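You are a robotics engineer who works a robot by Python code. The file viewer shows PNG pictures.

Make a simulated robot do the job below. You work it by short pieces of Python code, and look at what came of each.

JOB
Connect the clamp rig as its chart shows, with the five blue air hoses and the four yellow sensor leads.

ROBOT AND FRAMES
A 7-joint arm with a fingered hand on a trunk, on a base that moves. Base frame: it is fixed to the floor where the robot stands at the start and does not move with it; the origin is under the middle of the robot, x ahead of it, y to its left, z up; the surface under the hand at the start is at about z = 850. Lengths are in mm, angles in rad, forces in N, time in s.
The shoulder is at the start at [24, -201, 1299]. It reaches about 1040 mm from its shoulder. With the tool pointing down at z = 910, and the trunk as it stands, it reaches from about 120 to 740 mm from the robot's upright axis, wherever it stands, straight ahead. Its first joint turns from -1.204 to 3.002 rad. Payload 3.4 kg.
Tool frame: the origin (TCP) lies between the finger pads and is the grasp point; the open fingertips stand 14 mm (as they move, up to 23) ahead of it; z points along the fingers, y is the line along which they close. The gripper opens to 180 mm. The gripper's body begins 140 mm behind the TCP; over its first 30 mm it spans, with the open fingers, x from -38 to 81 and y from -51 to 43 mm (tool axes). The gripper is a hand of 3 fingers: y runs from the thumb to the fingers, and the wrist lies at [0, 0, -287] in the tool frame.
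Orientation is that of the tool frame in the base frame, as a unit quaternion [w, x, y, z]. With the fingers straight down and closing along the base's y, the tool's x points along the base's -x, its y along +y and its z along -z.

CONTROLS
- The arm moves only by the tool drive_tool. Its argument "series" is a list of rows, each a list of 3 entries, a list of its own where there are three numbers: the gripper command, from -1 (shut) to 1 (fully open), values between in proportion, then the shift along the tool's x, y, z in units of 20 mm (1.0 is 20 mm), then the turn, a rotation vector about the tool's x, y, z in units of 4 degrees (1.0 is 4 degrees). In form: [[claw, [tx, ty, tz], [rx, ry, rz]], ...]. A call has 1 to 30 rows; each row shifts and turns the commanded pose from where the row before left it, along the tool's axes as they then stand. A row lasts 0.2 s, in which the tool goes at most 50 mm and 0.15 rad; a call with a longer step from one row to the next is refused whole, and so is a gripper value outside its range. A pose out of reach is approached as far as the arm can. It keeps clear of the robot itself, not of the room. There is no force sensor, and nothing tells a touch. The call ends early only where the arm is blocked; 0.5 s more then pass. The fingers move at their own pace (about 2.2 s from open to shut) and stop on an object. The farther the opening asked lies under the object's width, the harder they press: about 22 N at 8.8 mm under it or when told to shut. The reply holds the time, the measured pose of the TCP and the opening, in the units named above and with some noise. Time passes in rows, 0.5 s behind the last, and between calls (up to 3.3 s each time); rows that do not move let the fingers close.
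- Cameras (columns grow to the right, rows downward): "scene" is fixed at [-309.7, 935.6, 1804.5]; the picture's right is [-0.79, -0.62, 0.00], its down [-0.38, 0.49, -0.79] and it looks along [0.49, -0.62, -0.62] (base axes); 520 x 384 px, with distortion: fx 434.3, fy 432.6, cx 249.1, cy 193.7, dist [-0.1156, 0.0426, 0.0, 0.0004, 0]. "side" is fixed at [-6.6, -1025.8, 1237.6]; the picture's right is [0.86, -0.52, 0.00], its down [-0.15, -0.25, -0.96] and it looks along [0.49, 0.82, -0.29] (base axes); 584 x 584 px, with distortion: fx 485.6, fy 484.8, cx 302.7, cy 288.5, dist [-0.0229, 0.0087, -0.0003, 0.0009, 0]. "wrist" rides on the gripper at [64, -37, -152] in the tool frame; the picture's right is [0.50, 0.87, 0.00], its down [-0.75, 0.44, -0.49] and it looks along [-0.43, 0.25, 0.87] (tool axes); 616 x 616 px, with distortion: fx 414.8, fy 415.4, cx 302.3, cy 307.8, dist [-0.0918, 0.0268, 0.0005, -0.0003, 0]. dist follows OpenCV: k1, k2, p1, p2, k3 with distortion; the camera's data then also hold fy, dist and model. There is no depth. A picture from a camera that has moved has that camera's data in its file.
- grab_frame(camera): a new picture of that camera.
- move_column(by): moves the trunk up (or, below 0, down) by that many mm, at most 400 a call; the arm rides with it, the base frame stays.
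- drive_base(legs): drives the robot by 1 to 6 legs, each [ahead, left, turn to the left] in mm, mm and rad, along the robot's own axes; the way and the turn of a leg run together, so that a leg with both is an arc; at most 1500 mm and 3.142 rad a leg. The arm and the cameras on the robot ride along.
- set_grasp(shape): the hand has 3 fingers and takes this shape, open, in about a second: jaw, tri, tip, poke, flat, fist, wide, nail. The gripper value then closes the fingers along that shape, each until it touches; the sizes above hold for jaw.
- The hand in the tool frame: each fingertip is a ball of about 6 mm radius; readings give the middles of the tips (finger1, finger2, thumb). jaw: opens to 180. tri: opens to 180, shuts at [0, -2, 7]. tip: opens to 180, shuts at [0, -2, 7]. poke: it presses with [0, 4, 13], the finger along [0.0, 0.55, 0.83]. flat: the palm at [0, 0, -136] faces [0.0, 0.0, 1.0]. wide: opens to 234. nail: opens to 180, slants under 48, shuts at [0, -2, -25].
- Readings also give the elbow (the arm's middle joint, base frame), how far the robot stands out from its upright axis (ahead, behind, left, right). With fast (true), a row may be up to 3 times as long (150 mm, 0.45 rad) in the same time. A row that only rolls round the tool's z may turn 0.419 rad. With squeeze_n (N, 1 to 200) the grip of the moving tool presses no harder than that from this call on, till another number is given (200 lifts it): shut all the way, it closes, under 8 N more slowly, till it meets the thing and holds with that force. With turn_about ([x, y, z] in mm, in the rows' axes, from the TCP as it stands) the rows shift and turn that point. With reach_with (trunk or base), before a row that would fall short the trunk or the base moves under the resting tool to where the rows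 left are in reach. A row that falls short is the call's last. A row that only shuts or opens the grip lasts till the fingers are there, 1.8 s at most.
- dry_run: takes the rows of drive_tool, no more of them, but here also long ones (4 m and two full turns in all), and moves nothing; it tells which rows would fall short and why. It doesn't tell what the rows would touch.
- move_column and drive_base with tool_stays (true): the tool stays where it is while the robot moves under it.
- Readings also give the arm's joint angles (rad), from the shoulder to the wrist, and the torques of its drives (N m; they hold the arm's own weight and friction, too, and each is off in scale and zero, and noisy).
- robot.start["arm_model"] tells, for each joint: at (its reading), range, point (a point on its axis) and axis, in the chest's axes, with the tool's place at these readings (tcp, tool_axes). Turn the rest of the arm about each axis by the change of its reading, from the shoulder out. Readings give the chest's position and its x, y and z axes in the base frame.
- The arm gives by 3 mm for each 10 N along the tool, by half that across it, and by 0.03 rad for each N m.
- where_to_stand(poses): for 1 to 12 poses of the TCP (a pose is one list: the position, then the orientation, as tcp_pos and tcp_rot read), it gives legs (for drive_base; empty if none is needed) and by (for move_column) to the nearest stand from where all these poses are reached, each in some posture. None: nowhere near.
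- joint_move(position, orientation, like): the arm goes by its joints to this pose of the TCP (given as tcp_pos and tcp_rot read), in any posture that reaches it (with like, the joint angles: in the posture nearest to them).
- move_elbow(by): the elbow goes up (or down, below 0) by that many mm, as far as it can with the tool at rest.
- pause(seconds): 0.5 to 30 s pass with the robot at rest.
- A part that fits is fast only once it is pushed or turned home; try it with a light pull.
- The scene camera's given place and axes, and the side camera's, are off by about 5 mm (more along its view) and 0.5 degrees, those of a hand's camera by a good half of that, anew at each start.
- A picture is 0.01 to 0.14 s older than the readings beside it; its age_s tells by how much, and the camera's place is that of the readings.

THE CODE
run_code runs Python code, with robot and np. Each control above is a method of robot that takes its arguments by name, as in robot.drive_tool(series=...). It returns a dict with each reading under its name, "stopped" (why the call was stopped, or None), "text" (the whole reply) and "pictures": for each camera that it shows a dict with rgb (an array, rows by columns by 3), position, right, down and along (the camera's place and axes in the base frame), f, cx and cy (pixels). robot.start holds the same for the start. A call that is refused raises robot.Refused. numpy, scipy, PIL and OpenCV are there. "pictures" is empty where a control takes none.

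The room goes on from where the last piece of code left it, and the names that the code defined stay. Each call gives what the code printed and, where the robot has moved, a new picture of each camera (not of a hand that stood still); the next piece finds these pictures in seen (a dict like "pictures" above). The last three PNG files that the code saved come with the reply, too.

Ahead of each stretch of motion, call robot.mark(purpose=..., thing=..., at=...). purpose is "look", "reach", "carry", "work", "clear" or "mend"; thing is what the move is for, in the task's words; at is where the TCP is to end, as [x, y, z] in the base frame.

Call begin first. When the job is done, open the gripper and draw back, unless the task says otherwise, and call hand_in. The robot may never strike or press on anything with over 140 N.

Request:
begin()

```text
The code runs in /workdir/runs/start0.
time_s: 0.0
tcp_pos: [301.7, -569.9, 1058.3]
tcp_rot: [0.0, -0.001, 1.0, -0.001]
opening: 179.8
shape: jaw
fingertips: [[83.6, 47.8, 6.4], [-82.5, 47.3, 7.0], [0.1, -96.9, 7.2]]
joint angles: [1.044, 1.915, -1.072, 1.81, -1.412, 1.515, 1.506]
joint torques: [3.41, 11.3, 9.89, -0.1, 0.67, -0.07, 0.13]
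elbow: [-55.9, -572.2, 1366.8]
trunk travel left (down, up): [-405.0, 137.0]
robot x, y, heading: [3.8, 0.4, -0.003]
stands out: [393.0, 258.0, 238.0, 681.0]
chest position: [4.3, -9.6, 1299.8]
chest axes: [[0.9999, 0.0001, -0.0141], [0.0, 1.0, 0.0066], [0.0141, -0.0066, 0.9999]]
at 0 s; pictures: scene, wrist, side
```

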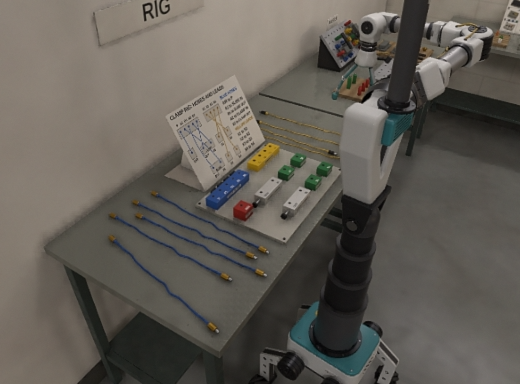

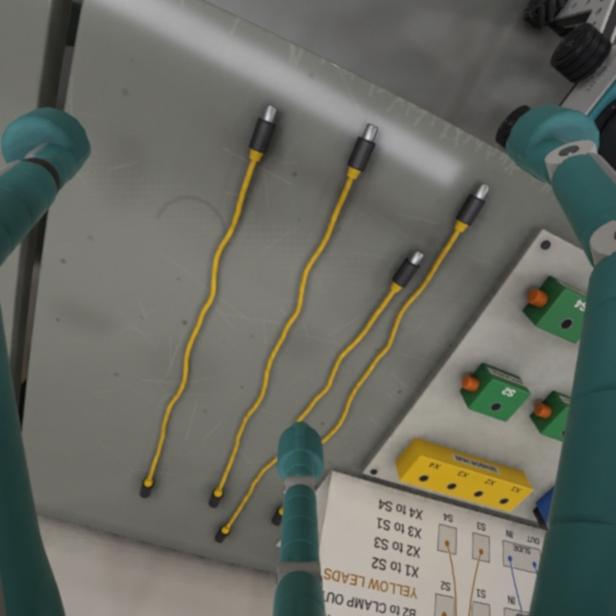

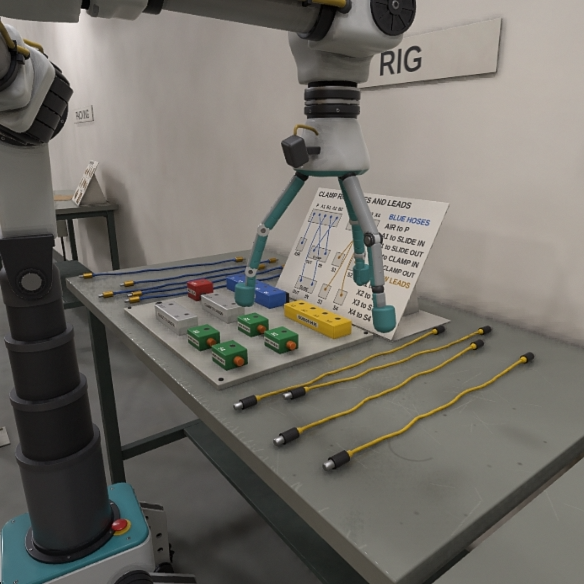

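```python
import numpy as np, cv2, json
from PIL import Image
s=robot.start
print(s.keys())
for k,v in s.items():
    if k not in('pictures',): print(k,':',v)
for c,p in s['pictures'].items():
    print(c,{k:v for k,v in p.items() if k!='rgb'})
def up(rgb,box,k,name):
    x0,y0,x1,y1=box
    im=Image.fromarray(rgb[y0:y1,x0:x1]).resize(((x1-x0)*k,(y1-y0)*k),Image.LANCZOS); im.save(name)
P0=s['pictures']
up(P0['scene']['rgb'],(90,60,360,340),4,'a.png')
up(P0['side']['rgb'],(70,170,550,480),3,'b.png')
up(P0['wrist']['rgb'],(0,0,616,616),2,'c.png')
```

```text
dict_keys(['stopped', 'text', 'time_s', 'tcp_pos', 'tcp_rot', 'opening', 'shape', 'fingertips', 'joint angles', 'joint torques', 'elbow', 'trunk travel left (down, up)', 'robot x, y, heading', 'stands out', 'chest position', 'chest axes', 'pictures', 'arm_model'])
stopped : None
text : time_s: 0.0
tcp_pos: [301.7, -569.9, 1058.3]
tcp_rot: [0.0, -0.001, 1.0, -0.001]
opening: 179.8
shape: jaw
fingertips: [[83.6, 47.8, 6.4], [-82.5, 47.3, 7.0], [0.1, -96.9, 7.2]]
joint angles: [1.044, 1.915, -1.072, 1.81, -1.412, 1.515, 1.506]
joint torques: [3.41, 11.3, 9.89, -0.1, 0.67, -0.07, 0.13]
elbow: [-55.9, -572.2, 1366.8]
trunk travel left (down, up): [-405.0, 137.0]
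robot x, y, heading: [3.8, 0.4, -0.003]
stands out: [393.0, 258.0, 238.0, 681.0]
chest position: [4.3, -9.6, 1299.8]
chest axes: [[0.9999, 0.0001, -0.0141], [0.0, 1.0, 0.0066], [0.0141, -0.0066, 0.9999]]
time_s : 0.0
tcp_pos : [301.7, -569.9, 1058.3]
tcp_rot : [0.0, -0.001, 1.0, -0.001]
opening : 179.8
shape : jaw
fingertips : [[83.6, 47.8, 6.4], [-82.5, 47.3, 7.0], [0.1, -96.9, 7.2]]
joint angles : [1.044, 1.915, -1.072, 1.81, -1.412, 1.515, 1.506]
joint torques : [3.41, 11.3, 9.89, -0.1, 0.67, -0.07, 0.13]
elbow : [-55.9, -572.2, 1366.8]
trunk travel left (down, up) : [-405.0, 137.0]
robot x, y, heading : [3.8, 0.4, -0.003]
stands out : [393.0, 258.0, 238.0, 681.0]
chest position : [4.3, -9.6, 1299.8]
chest axes : [[0.9999, 0.0001, -0.0141], [0.0, 1.0, 0.0066], [0.0141, -0.0066, 0.9999]]
arm_model : {'at': [1.04388, 1.91445, -1.07111, 1.80991, -1.41145, 1.51564, 1.50622], 'range': [[-1.15192, 2.96706], [-0.40143, 2.56563], [-2.56563, 2.56563], [0.03491, 2.51327], [-2.86234, 2.86234], [-2.00713, 2.00713], [-3.00197, 3.00197]], 'point': [[19.0, -117.5, 1.4], [19.0, -192.4, 1.8], [-14.7, -301.0, 22.1], [-62.5, -563.8, 69.4], [49.0, -602.7, 70.3], [294.1, -552.1, 59.8], [294.9, -552.8, 4.8]], 'axis': [[-0.0001, -1.0, 0.0066], [-0.5021, -0.0056, -0.8648], [-0.2914, -0.9404, 0.1753], [0.0505, 0.1679, 0.9845], [0.9971, -0.0647, -0.0402], [0.0642, 0.9979, -0.0123], [0.0142, -0.0132, -0.9998]], 'slides': [False, False, False, False, False, False, False], 'tcp': [298.2, -555.9, -227.4], 'tool_axes': [[-0.9999, -0.0005, -0.0142], [-0.0003, 0.9999, -0.0132], [0.0142, -0.0132, -0.9998]]}
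scene {'position': array([-309.7,  935.6, 1804.5]), 'right': array([-0.7857, -0.6187,  0.    ]), 'down': array([-0.3831,  0.4865, -0.7852]), 'along': array([ 0.4858, -0.6169, -0.6192]), 'f': 434.3, 'cx': 249.1, 'cy': 193.7, 'fy': 432.6, 'dist': array([-0.1156,  0.0426,  0.    ,  0.0004,  0.    ]), 'model': 'radial', 'age_s': 0.054}
wrist {'position': array([ 236.8, -606.9, 1212.9]), 'right': array([-0.5   ,  0.866 ,  0.0013]), 'down': array([0.7544, 0.4348, 0.4916]), 'along': array([ 0.4252,  0.2468, -0.8707]), 'f': 414.8, 'cx': 302.3, 'cy': 307.8, 'fy': 415.4, 'dist': array([-0.0918,  0.0268,  0.0005, -0.0003,  0.    ]), 'model': 'radial', 'age_s': 0.025}
side {'position': array([   -6.6, -1025.8,  1237.6]), 'right': array([ 0.8569, -0.5155,  0.    ]), 'down': array([-0.1497, -0.2489, -0.9569]), 'along': array([ 0.4933,  0.8199, -0.2905]), 'f': 485.6, 'cx': 302.7, 'cy': 288.5, 'fy': 484.8, 'dist': array([-0.0229,  0.0087, -0.0003,  0.0009,  0.    ]), 'model': 'radial', 'age_s': 0.074}
at 0 s; pictures: a.png, b.png, c.png
```

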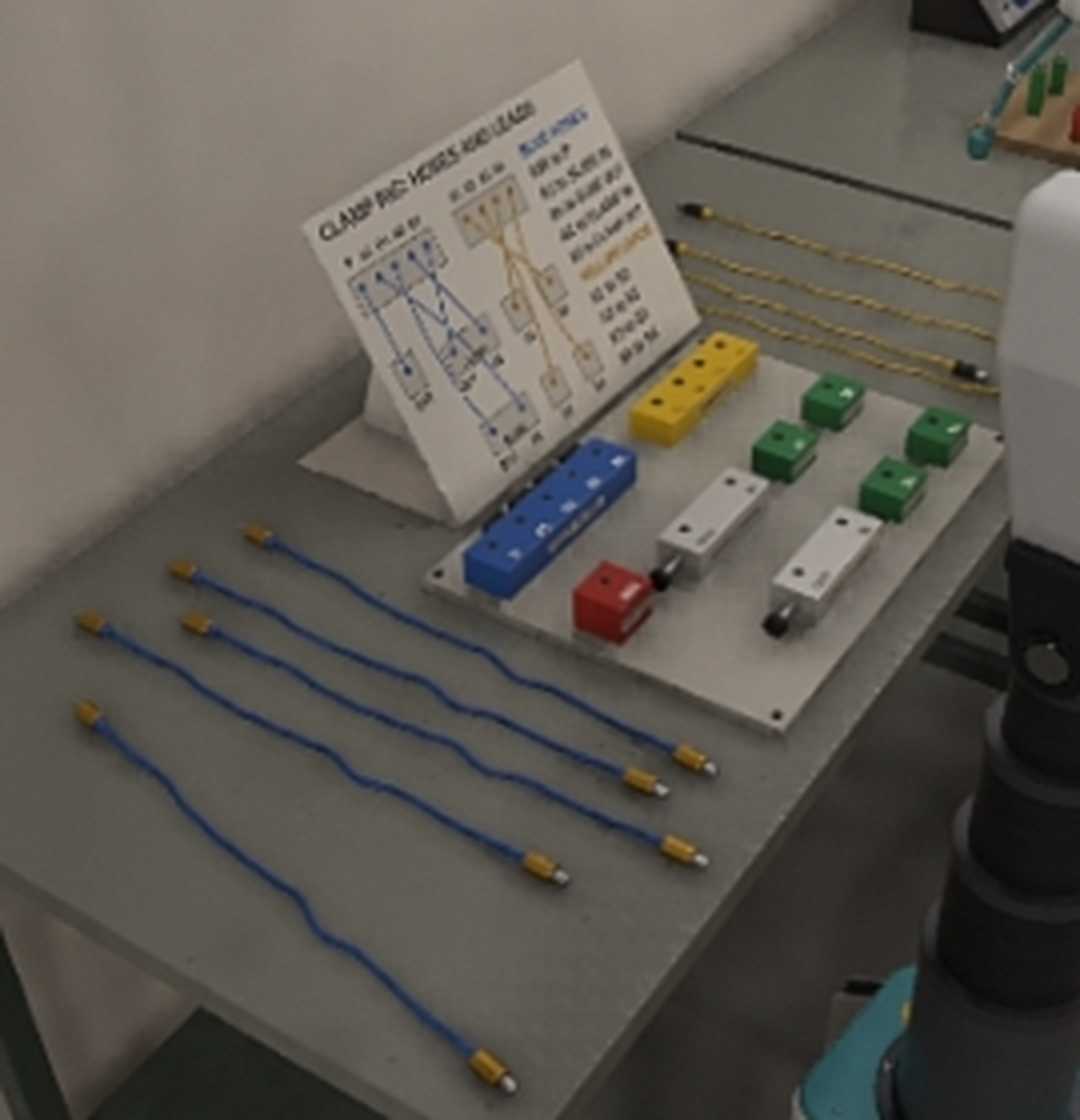

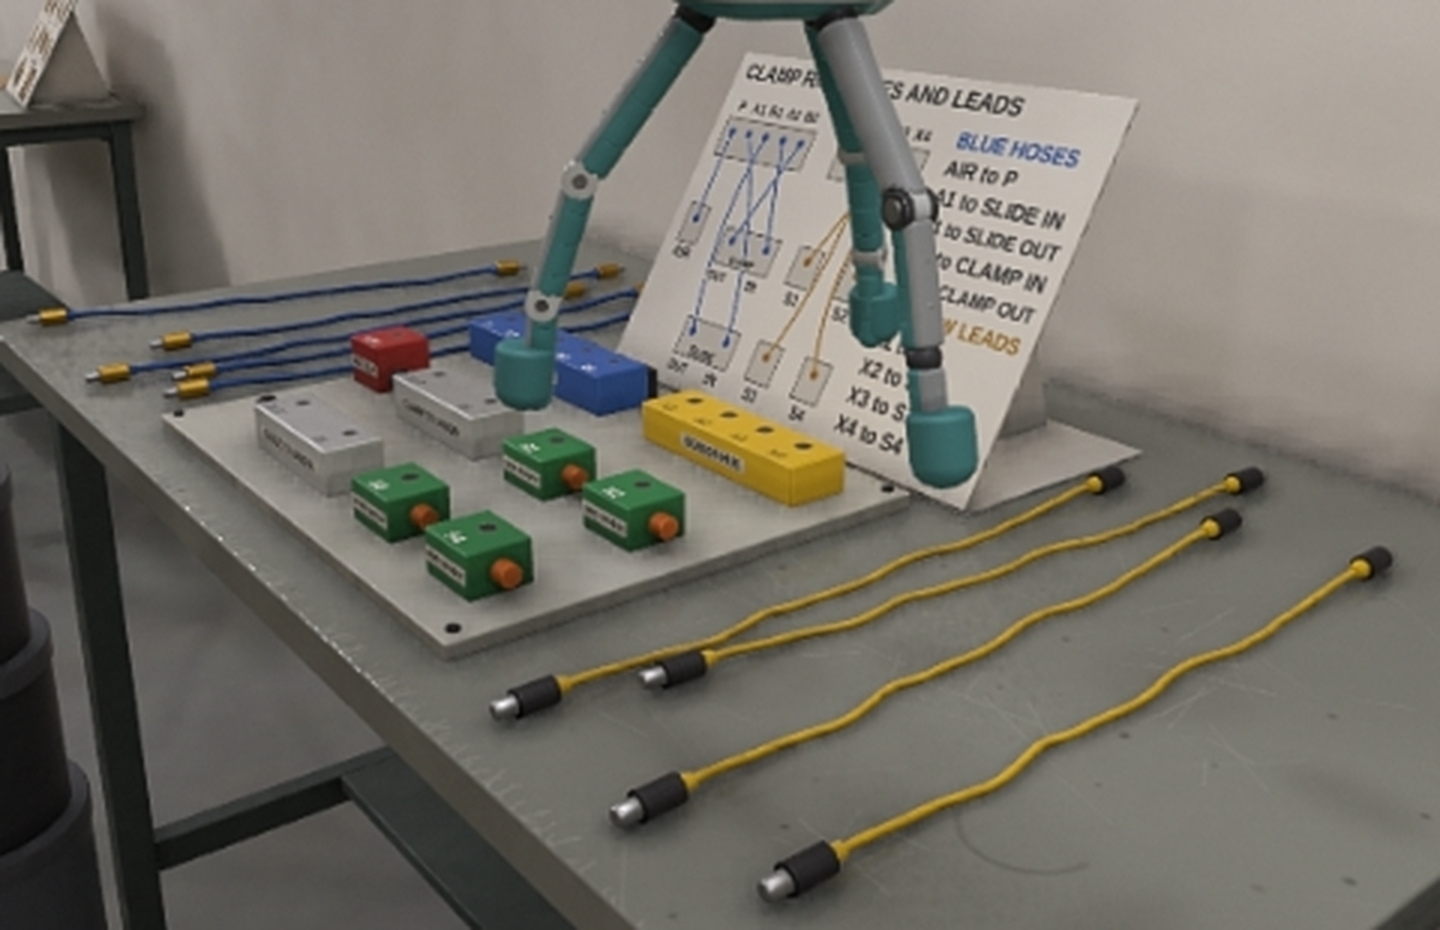

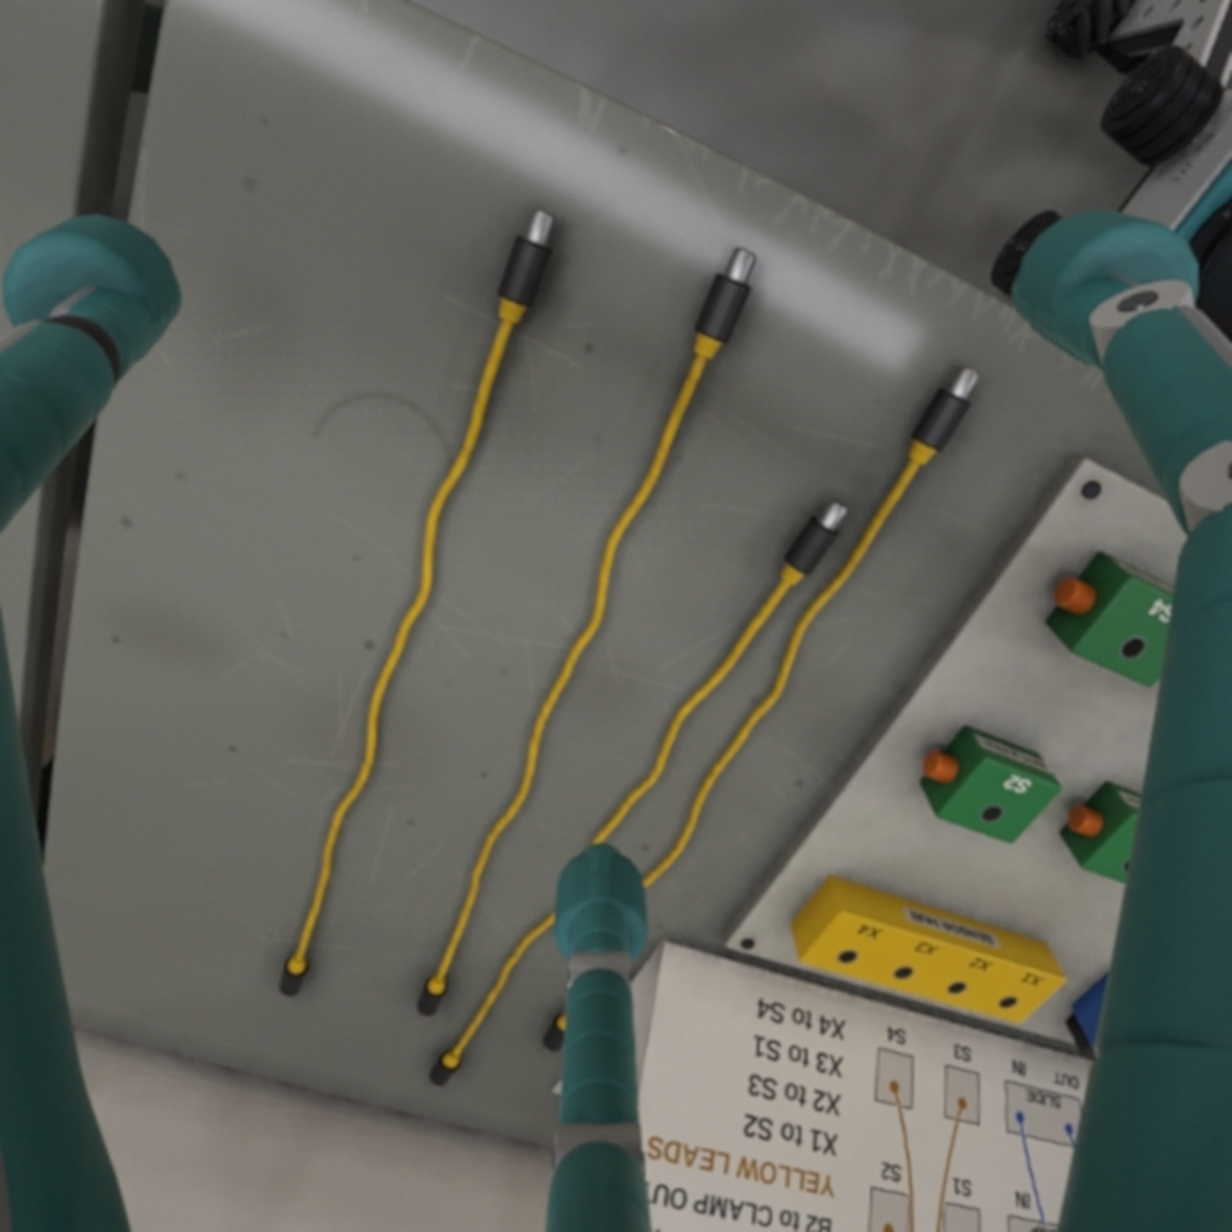

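```python
from scipy.spatial.transform import Rotation as Rot
from scipy.optimize import least_squares
np.set_printoptions(precision=2,suppress=True,linewidth=160)
def camR(p):
    R=np.stack([p['right'],p['down'],p['along']],1).astype(float)
    u,_,vt=np.linalg.svd(R); return u@vt
def Kof(p): return np.array([[p['f'],0,p['cx']],[0,p['fy'],p['cy']],[0,0,1.]])
def proj(p,X):
    X=np.atleast_2d(np.asarray(X,float)); c=(X-p['position'])@camR(p)
    x=c[:,0]/c[:,2]; y=c[:,1]/c[:,2]; k1,k2,p1,p2,k3=p['dist']; r2=x*x+y*y
    d=1+k1*r2+k2*r2*r2+k3*r2**3
    xd=x*d+2*p1*x*y+p2*(r2+2*x*x); yd=y*d+p1*(r2+2*y*y)+2*p2*x*y
    return np.stack([p['f']*xd+p['cx'],p['fy']*yd+p['cy']],1)
def ray(p,uv):
    uv=np.asarray(uv,float).reshape(-1,1,2)
    n=cv2.undistortPointsIter(uv,Kof(p),np.asarray(p['dist'],float),None,None,(3,50,1e-9)).reshape(-1,2)
    d=np.c_[n,np.ones(len(n))]@camR(p).T
    return d/np.linalg.norm(d,axis=1,keepdims=True)
def onz(p,uv,z):
    d=ray(p,uv); t=(z-p['position'][2])/d[:,2]; return (p['position']+d*t[:,None]).squeeze()
def tri(obs):
    A=np.zeros((3,3));b=np.zeros(3)
    for p,uv in obs:
        d=ray(p,uv)[0]; M=np.eye(3)-np.outer(d,d); A+=M; b+=M@p['position']
    X=np.linalg.solve(A,b)
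    return X,[np.round(proj(p,X)[0]-uv,1) for p,uv in obs]
def avg(cam,n=6):
    ps=[]
    for i in range(n):
        r=robot.grab_frame(camera=cam); ps.append(r['pictures'][cam])
    p=dict(ps[-1]); p['rgb']=np.clip(np.mean([q['rgb'].astype(float) for q in ps],0)+.5,0,255).astype(np.uint8)
    for k in('position','right','down','along'): p[k]=np.mean([q[k] for q in ps],0)
    p['_sd']=np.std([q['position'] for q in ps],0)
    return p,r
A={}
for c in('scene','side','wrist'):
    A[c],r=avg(c,6); print(c,A[c]['position'],A[c]['_sd'],r['time_s'] if 'time_s' in r else None)
print({k:v for k,v in r.items() if k!='pictures'})
def zoom(p,box,k,name,pts=None,grid=True):
    x0,y0,x1,y1=box
    im=cv2.resize(p['rgb'][y0:y1,x0:x1],None,fx=k,fy=k,interpolation=cv2.INTER_CUBIC).copy()
    if grid:
        st=10 if k>=6 else 20 if k>=3 else 50
        for x in range((x0+st-1)//st*st,x1,st):
            X=int((x-x0+.5)*k); cv2.line(im,(X,0),(X,8),(255,255,255),1); cv2.putText(im,str(x),(X-10,20),0,.35,(255,255,255),1)
        for y in range((y0+st-1)//st*st,y1,st):
            Y=int((y-y0+.5)*k); cv2.line(im,(0,Y),(8,Y),(255,255,255),1); cv2.putText(im,str(y),(10,Y+4),0,.35,(255,255,255),1)
    if pts is not None:
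        for q in np.atleast_2d(pts):
            if np.all(np.isfinite(q)) and np.abs(q).max()<1e5:
                cv2.drawMarker(im,(int(round((q[0]-x0+.5)*k-.5)),int(round((q[1]-y0+.5)*k-.5))),(255,0,255),cv2.MARKER_CROSS,9,1)
    if name: Image.fromarray(im).save(name)
    return im
zoom(A['scene'],(190,130,345,250),8,'a.png')
zoom(A['side'],(140,260,370,390),6,'b.png')
zoom(A['wrist'],(380,220,600,530),4,'c.png')
```

```text
scene [-309.7  935.6 1804.5] [0. 0. 0.] None
side [   -6.6 -1025.8  1237.6] [0. 0. 0.] None
wrist [ 236.8 -606.9 1212.9] [0. 0. 0.] None
{'stopped': None, 'text': 'taken', 'taken': ''}
at 0 s; pictures: a.png, b.png, c.png
```

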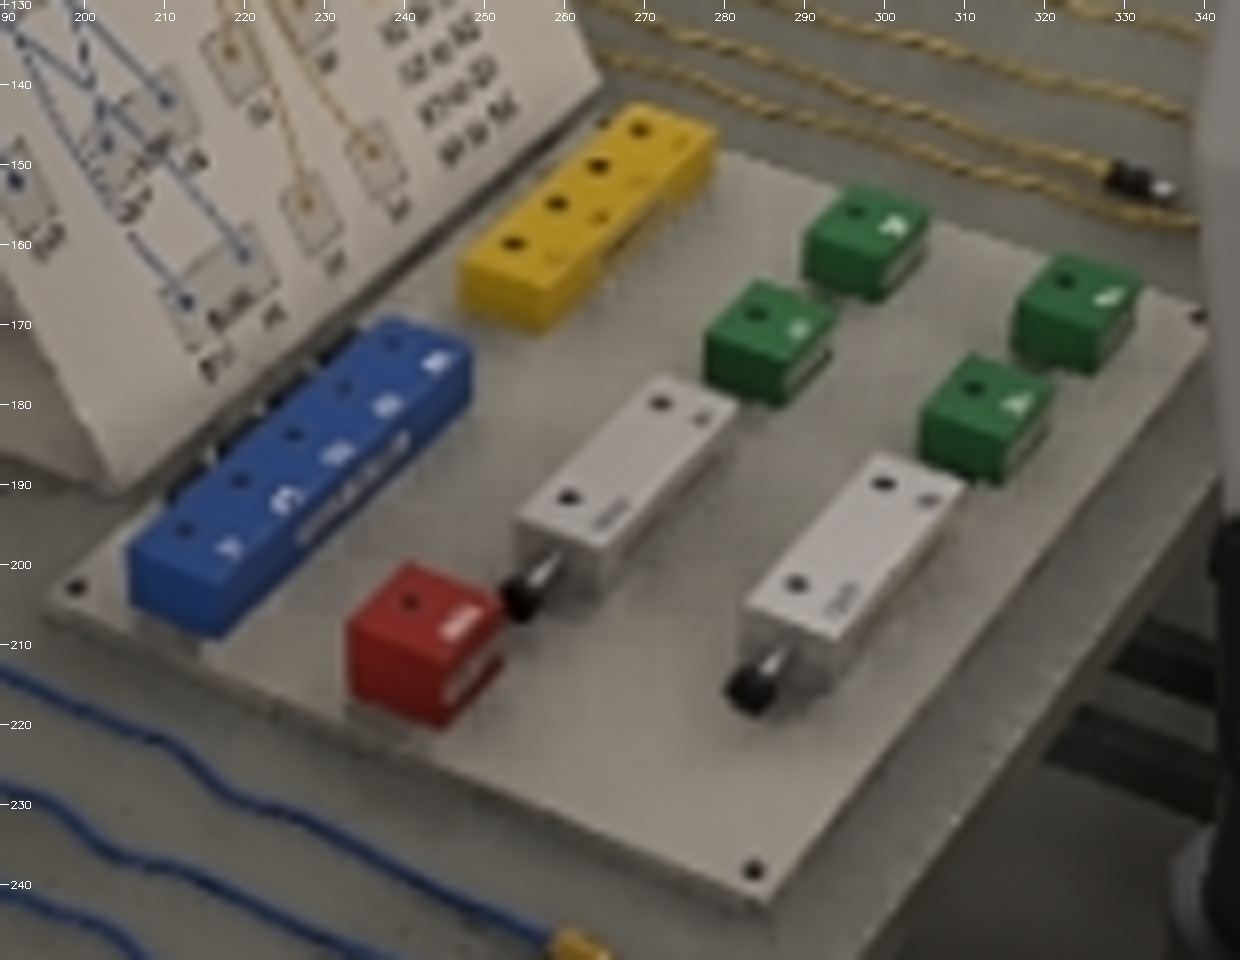

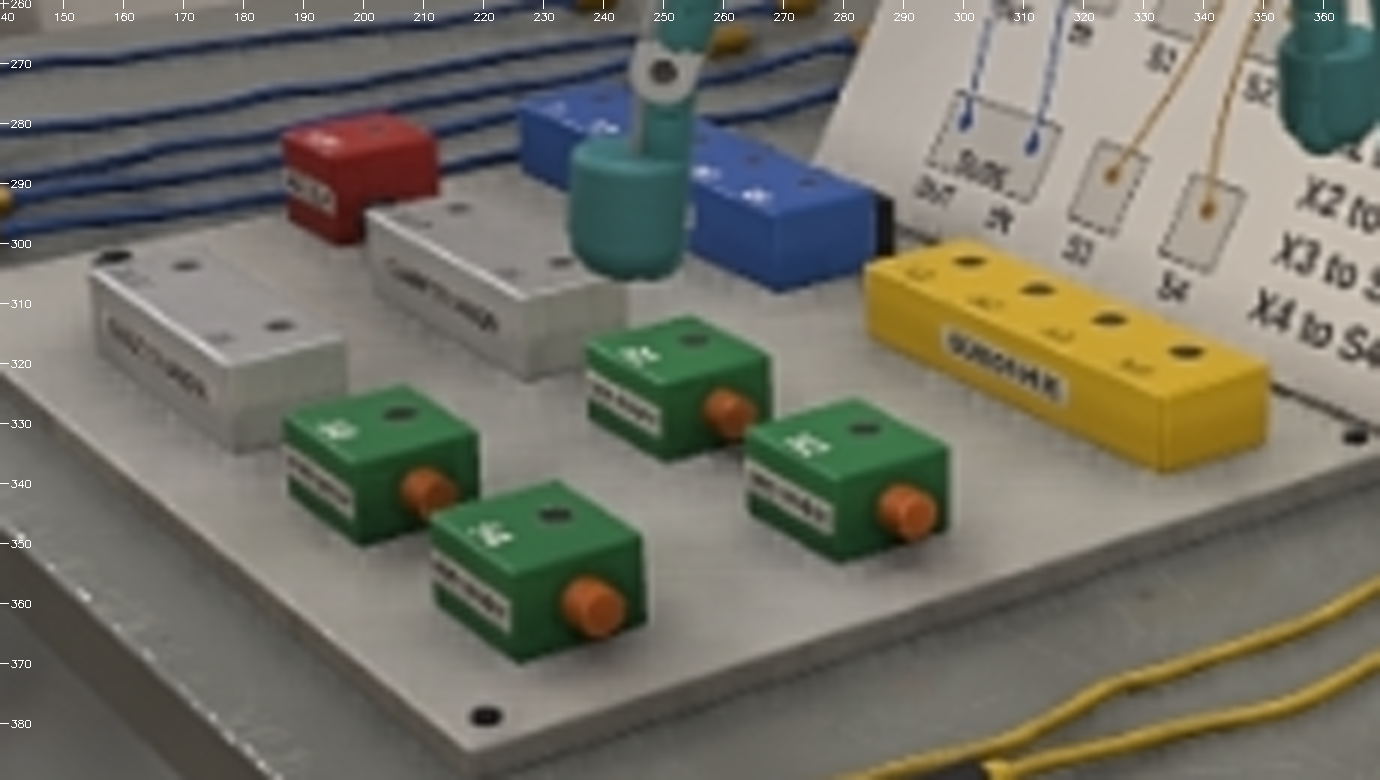

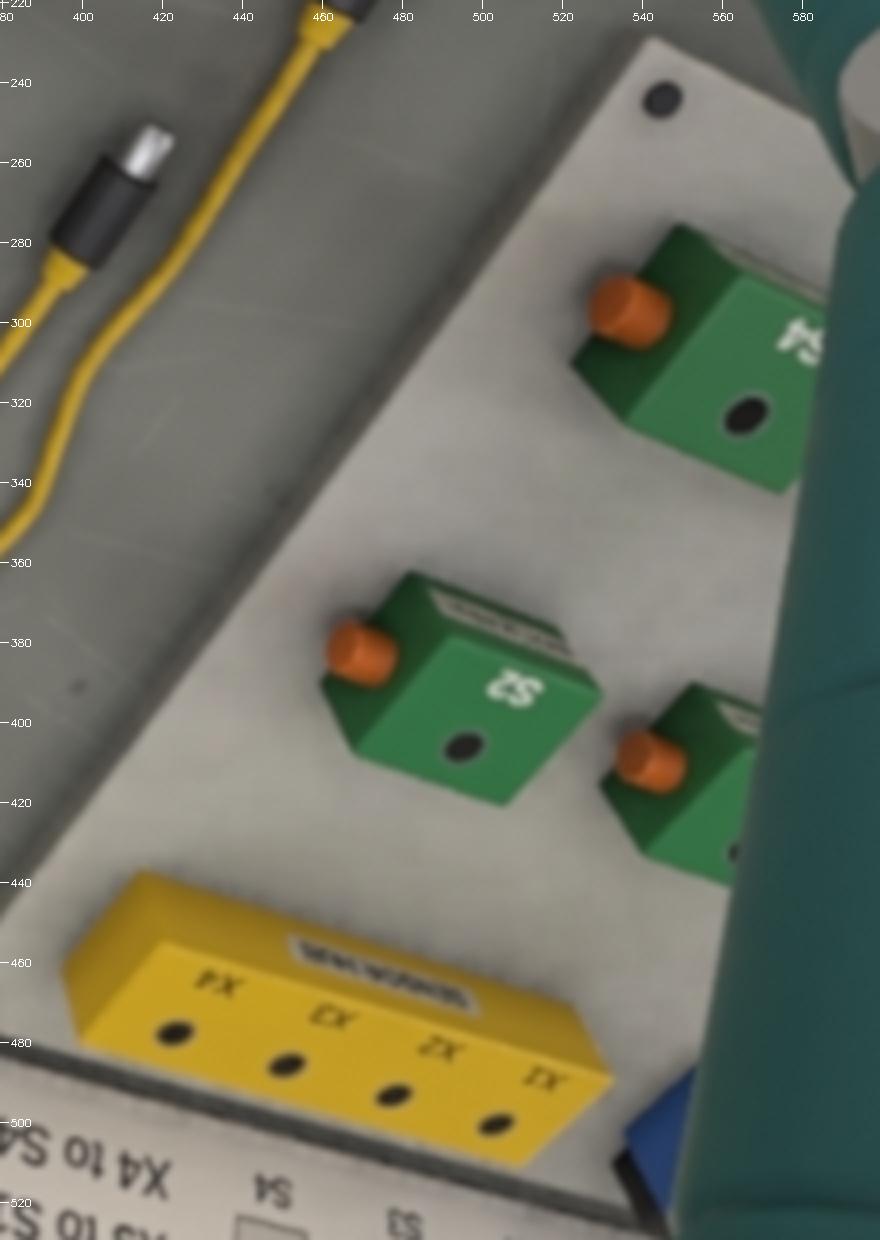

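```python
def z2(box,k): 
    return lambda X,Y:np.array([box[0]+(X+.5)/k-.5,box[1]+(Y+.5)/k-.5])
sc=z2((190,130),8); sd=z2((140,260),6); wr=z2((380,220),4)
O={
'X1':dict(scene=sc(514,243),side=sd(969,261),wrist=wr(496,1125)),
'X2':dict(scene=sc(557,203),side=sd(1038,289),wrist=wr(394,1095)),
'X3':dict(scene=sc(598,166),side=sd(1109,319),wrist=wr(287,1065)),
'X4':dict(scene=sc(639,130),side=sd(1186,351),wrist=wr(175,1033)),
'S1':dict(scene=sc(756,313),side=sd(694,341)),
'S2':dict(scene=sc(855,211),side=sd(864,429),wrist=wr(464,747)),
'S3':dict(scene=sc(974,388),side=sd(400,414)),
'S4':dict(scene=sc(1065,280),side=sd(556,515),wrist=wr(746,415)),
'CIN':dict(scene=sc(660,403),side=sd(562,262)),
'COUT':dict(scene=sc(568,497),side=sd(458,208)),
'SIN':dict(scene=sc(883,483),side=sd(279,326)),
'SOUT':dict(scene=sc(796,583),side=sd(186,265)),
'AIR':dict(scene=sc(411,601),side=sd(375,128)),
'B2':dict(scene=sc(392,343),side=sd(808,181)),
'A2':dict(scene=sc(344,387),side=sd(753,159)),
'P':dict(scene=sc(185,529),side=sd(603,97)),
'scFR':dict(scene=sc(1199,316),side=sd(486,716),wrist=wr(662,100)),
'scFL':dict(scene=sc(753,871),side=sd(116,257)),
'scBR':dict(scene=sc(604,122),side=sd(1356,438),wrist=np.array([373.5,471.5])),
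}
for k,o in O.items():
    X,e=tri([(A[c],uv) for c,uv in o.items()]); print(k,X,e)
zoom(A['wrist'],(230,90,510,310),5,'a.png')
zoom(A['wrist'],(120,440,320,570),6,'b.png')
zoom(A['side'],(220,310,550,490),4,'c.png')
```

```text
X1 [ 517.02 -146.31  890.82] [array([0.6, 0.5]), array([-0.5,  0.9]), array([-0.7,  4.1])]
X2 [ 521.94 -186.65  890.55] [array([0.6, 0.6]), array([-0.5,  1.1]), array([-0.7,  4.6])]
X3 [ 526.93 -226.33  889.96] [array([0.6, 0.5]), array([-0.3,  1.3]), array([-0.2,  4.7])]
X4 [ 531.75 -266.68  889.51] [array([0.6, 0.4]), array([-0.2,  1.5]), array([0. , 4.8])]
S1 [ 395.87 -168.35  892.15] [array([0.2, 0.3]), array([ 0.4, -0.4])]
S2 [ 404.2  -270.82  889.62] [array([1.2, 0.8]), array([-0.5,  1.3]), array([-1.2,  7. ])]
S3 [ 285.8 -180.4  892. ] [array([0.3, 0.4]), array([ 0.7, -0.6])]
S4 [ 293.04 -283.95  890.01] [array([1.9, 0.8]), array([-0.7,  1.3]), array([-2.6,  9.6])]
CIN [385.61 -79.02 896.99] [array([0.2, 0.3]), array([ 0.4, -0.5])]
COUT [376.23   0.51 897.74] [array([0.2, 0.3]), array([ 0.4, -0.4])]
SIN [275.87 -90.92 896.77] [array([0.5, 0.6]), array([ 0.9, -0.8])]
SOUT [266.83 -11.29 897.45] [array([0.5, 0.6]), array([ 0.9, -0.7])]
AIR [379.52 101.85 904.71] [array([0.2, 0.4]), array([ 0.4, -0.4])]
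B2 [507.07 -40.77 898.25] [array([0.1, 0.1]), array([ 0.1, -0.2])]
A2 [502.4   -1.66 898.18] [array([0.1, 0.1]), array([ 0.1, -0.2])]
P [489.14 117.64 898.49] [array([0.1, 0.2]), array([ 0.2, -0.3])]
scFR [ 247.3  -339.56  860.45] [array([2.1, 0.4]), array([-0.6,  1.8]), array([-2.4, 10.9])]
scFL [240.22  89.15 856.87] [array([-5.7, -6.6]), array([-9.6,  7.1])]
scBR [ 578.86 -301.77  859.69] [array([0.5, 0.2]), array([-0.1,  1.7]), array([0.4, 4.1])]
at 0 s; pictures: a.png, b.png, c.png
```

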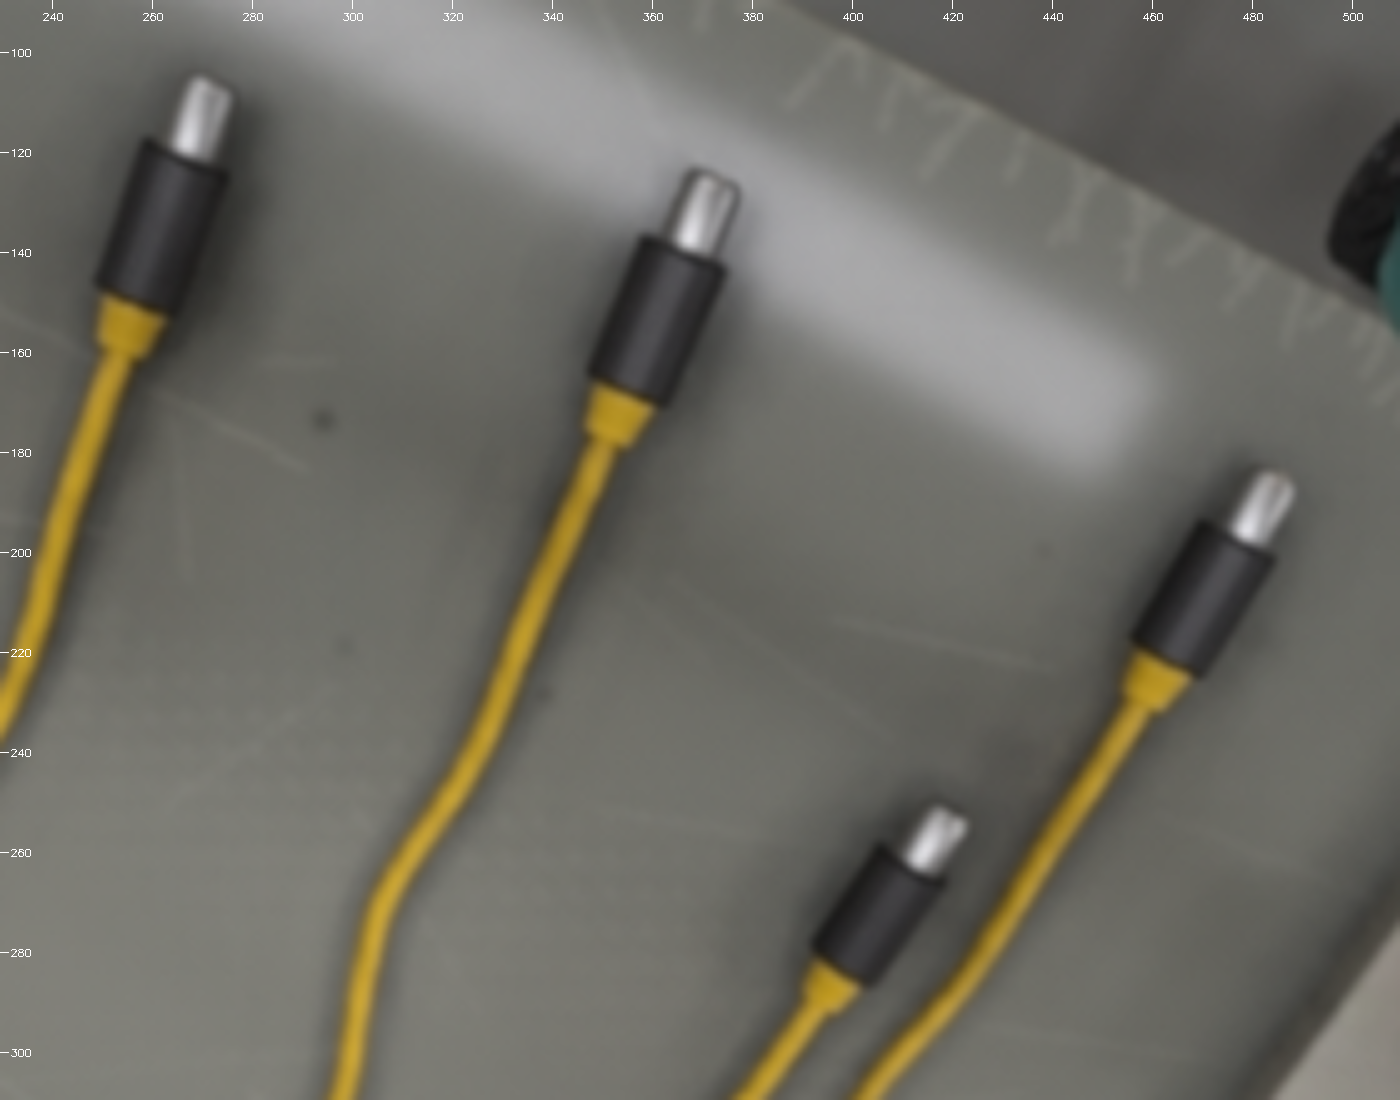

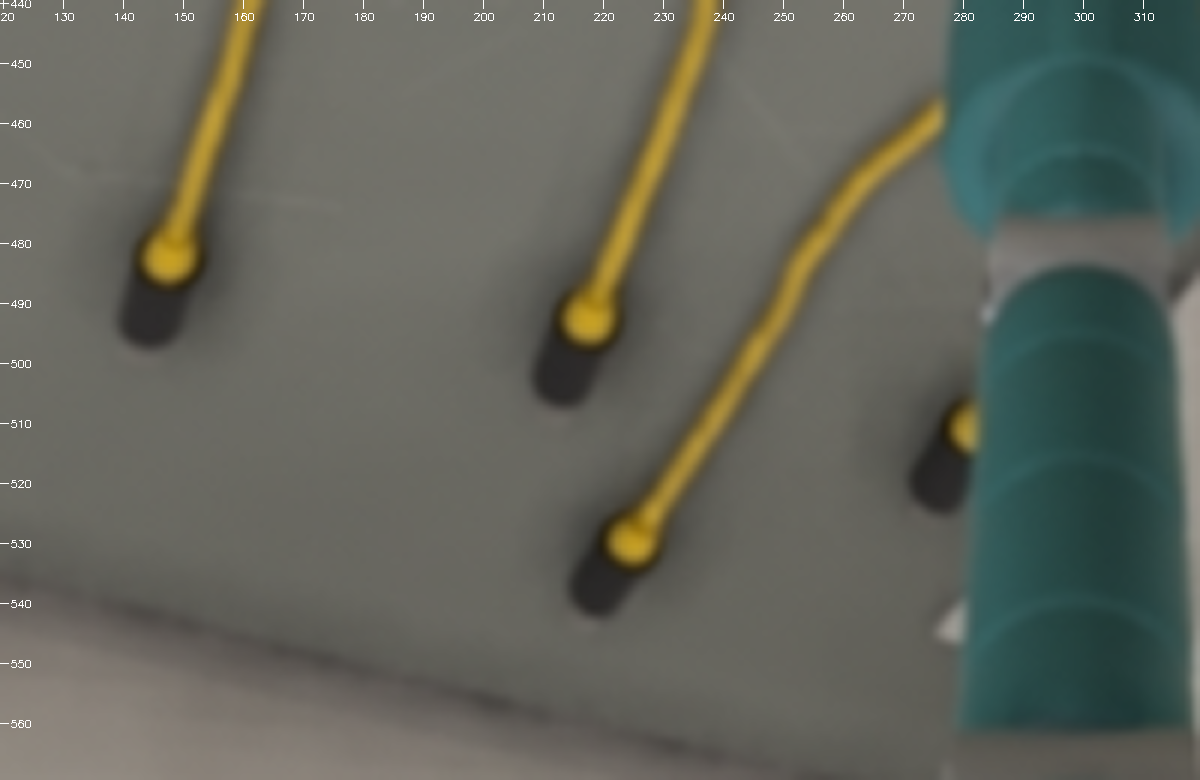

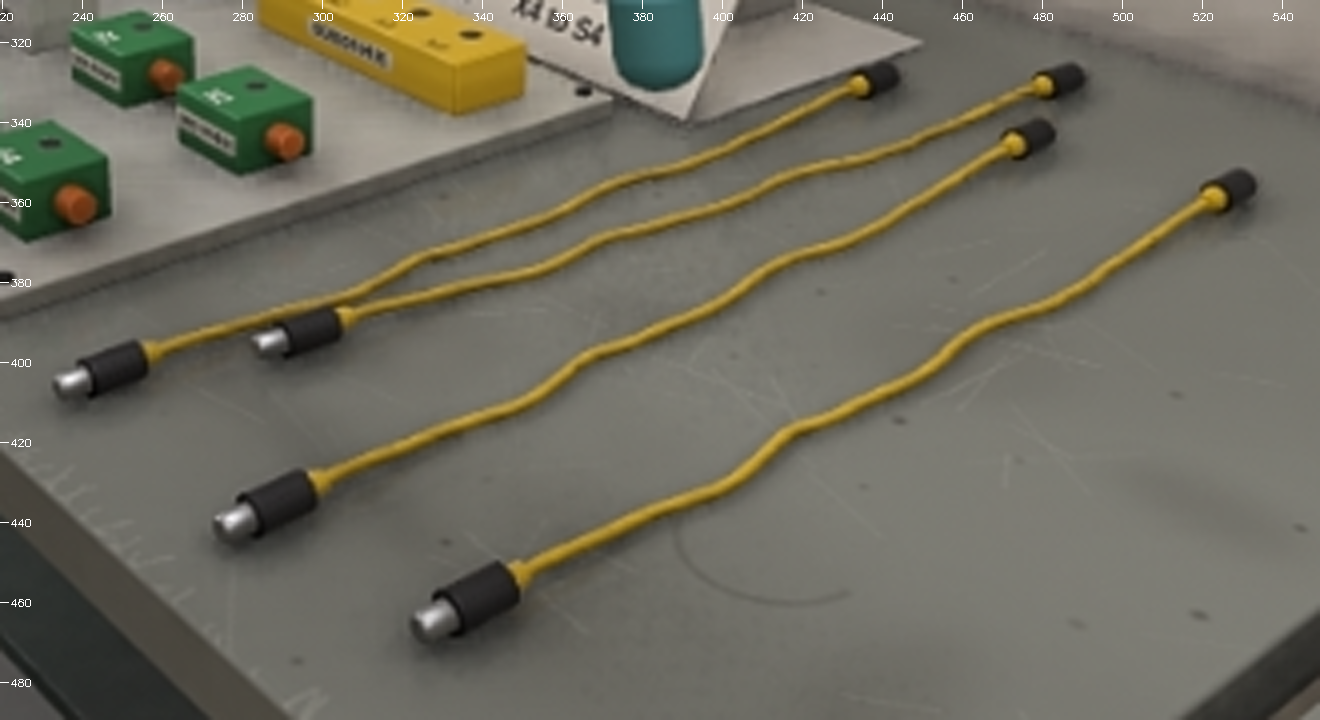

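```python
def q2R(q): return Rot.from_quat([q[1],q[2],q[3],q[0]]).as_matrix()
def R2q(R):
    q=Rot.from_matrix(R).as_quat(); return [q[3],q[0],q[1],q[2]]
T=np.array(s['tcp_pos']); R=q2R(s['tcp_rot'])
tips=T+np.array(s['fingertips'])@R.T
print(tips)
a=zoom(A['side'],(220,120,420,350),5,'a.png',proj(A['side'],tips))
zoom(A['wrist'],(0,0,616,616),2,'b.png',proj(A['wrist'],tips))
w=z2((230,90),5)
for nm,pts in dict(Y4=[(214,85),(187,158),(138,302),(124,355)],Y3=[(717,178),(684,252),(628,392),(608,440)],Y1=[(1281,478),(1240,540),(1165,658),(1142,703)],Y2=[(952,815),(916,862),(843,968),(822,1005)]).items():
    P=np.array([onz(A['wrist'],w(*q),858) for q in pts]); print(nm,P[:,:2].tolist(),np.linalg.norm(np.diff(P,axis=0),axis=1))
for a_,b_ in [((143,140),(230,175)),((97,286),(178,317)),((180,110),(228,127)),((640,236),(728,269))]:
    print(np.linalg.norm(onz(A['wrist'],w(*a_),858)-onz(A['wrist'],w(*b_),858)))
w=z2((120,440),6)
for q in [(170,258),(148,320),(590,320),(562,378),(633,543),(597,590),(975,428),(940,485)]: print(onz(A['wrist'],w(*q),858))
s4=z2((90,60),4)
for q in [(256,535),(183,571),(198,624),(92,623),(88,714),(690,758),(641,779),(679,849),(540,866),(488,1067)]: print(onz(A['scene'],s4(*q),858))
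print('chart',[tri([(A['scene'],s4(*a_)),(A['side'],z2((70,170),3)(*b_))]) for a_,b_ in [((303,222),(748,53)),((578,60),(1139,99)),((701,322),(965,510))]])
print('table',[onz(A['scene'],q,850) for q in [(45,250),(220,357),(340,190),(260,93)]])
zoom(A['scene'],(90,170,290,350),6,'c.png')
```

```text
[[ 218.   -522.28 1051.8 ]
 [ 384.11 -522.45 1051.21]
 [ 301.79 -666.81 1051.29]]
Y4 [[264.9451141920829, -617.185469707061], [276.6204691302803, -615.7862680271481], [300.22354337722544, -612.3582179944053], [308.9057542073428, -610.4840660801933]] [11.76 23.85  8.88]
Y3 [[236.65732592527354, -541.080393586879], [248.83342704615288, -539.3221974218499], [272.20908357716115, -534.9451708999386], [280.57297910607195, -533.508805308411]] [12.3  23.78  8.49]
Y1 [[226.20153931983089, -429.90528410537576], [238.2474260621876, -428.9554881936436], [261.66172089268207, -426.5682088818398], [270.3454135612939, -424.72359139967233]] [12.08 23.54  8.88]
Y2 [[305.319469346695, -441.45358686393234], [316.246714985042, -441.5448088724762], [340.9476135923878, -440.3574590532198], [349.42290499406243, -439.1629726615993]] [10.93 24.73  8.56]
14.676147693761664
13.975015661783944
7.9316450639398655
15.499949394586988
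[ 744.56 -551.08  858.  ]
[ 768.62 -548.35  858.  ]
[ 714.98 -461.74  858.  ]
[ 737.95 -458.71  858.  ]
[ 789.75 -417.63  858.  ]
[ 813.16 -416.98  858.  ]
[ 705.97 -368.06  858.  ]
[ 730.  -364.5  858. ]
[699.8  200.48 858.  ]
[711.89 274.31 858.  ]
[647.47 312.38 858.  ]
[718.95 367.61 858.  ]
[632.75 438.82 858.  ]
[233.22 182.32 858.  ]
[248.83 222.59 858.  ]
[184.45 260.4  858.  ]
[252.35 334.45 858.  ]
[168.05 483.77 858.  ]
chart [(array([ 714.68,   89.12, 1118.48]), [array([-0.1, -0.3]), array([-0.2,  0.3])]), (array([ 761.01, -326.17, 1115.2 ]), [array([-0.1, -0.9]), array([-0.8,  1.6])]), (array([ 612.35, -341.59,  853.51]), [array([-0.2, -0.3]), array([-0.5,  0.6])])]
table [array([763.14, 602.08, 850.  ]), array([ 97.04, 533.38, 850.  ]), array([ 195.01, -235.09,  850.  ]), array([ 908.85, -701.27,  850.  ])]
at 0 s; pictures: a.png, b.png, c.png
```

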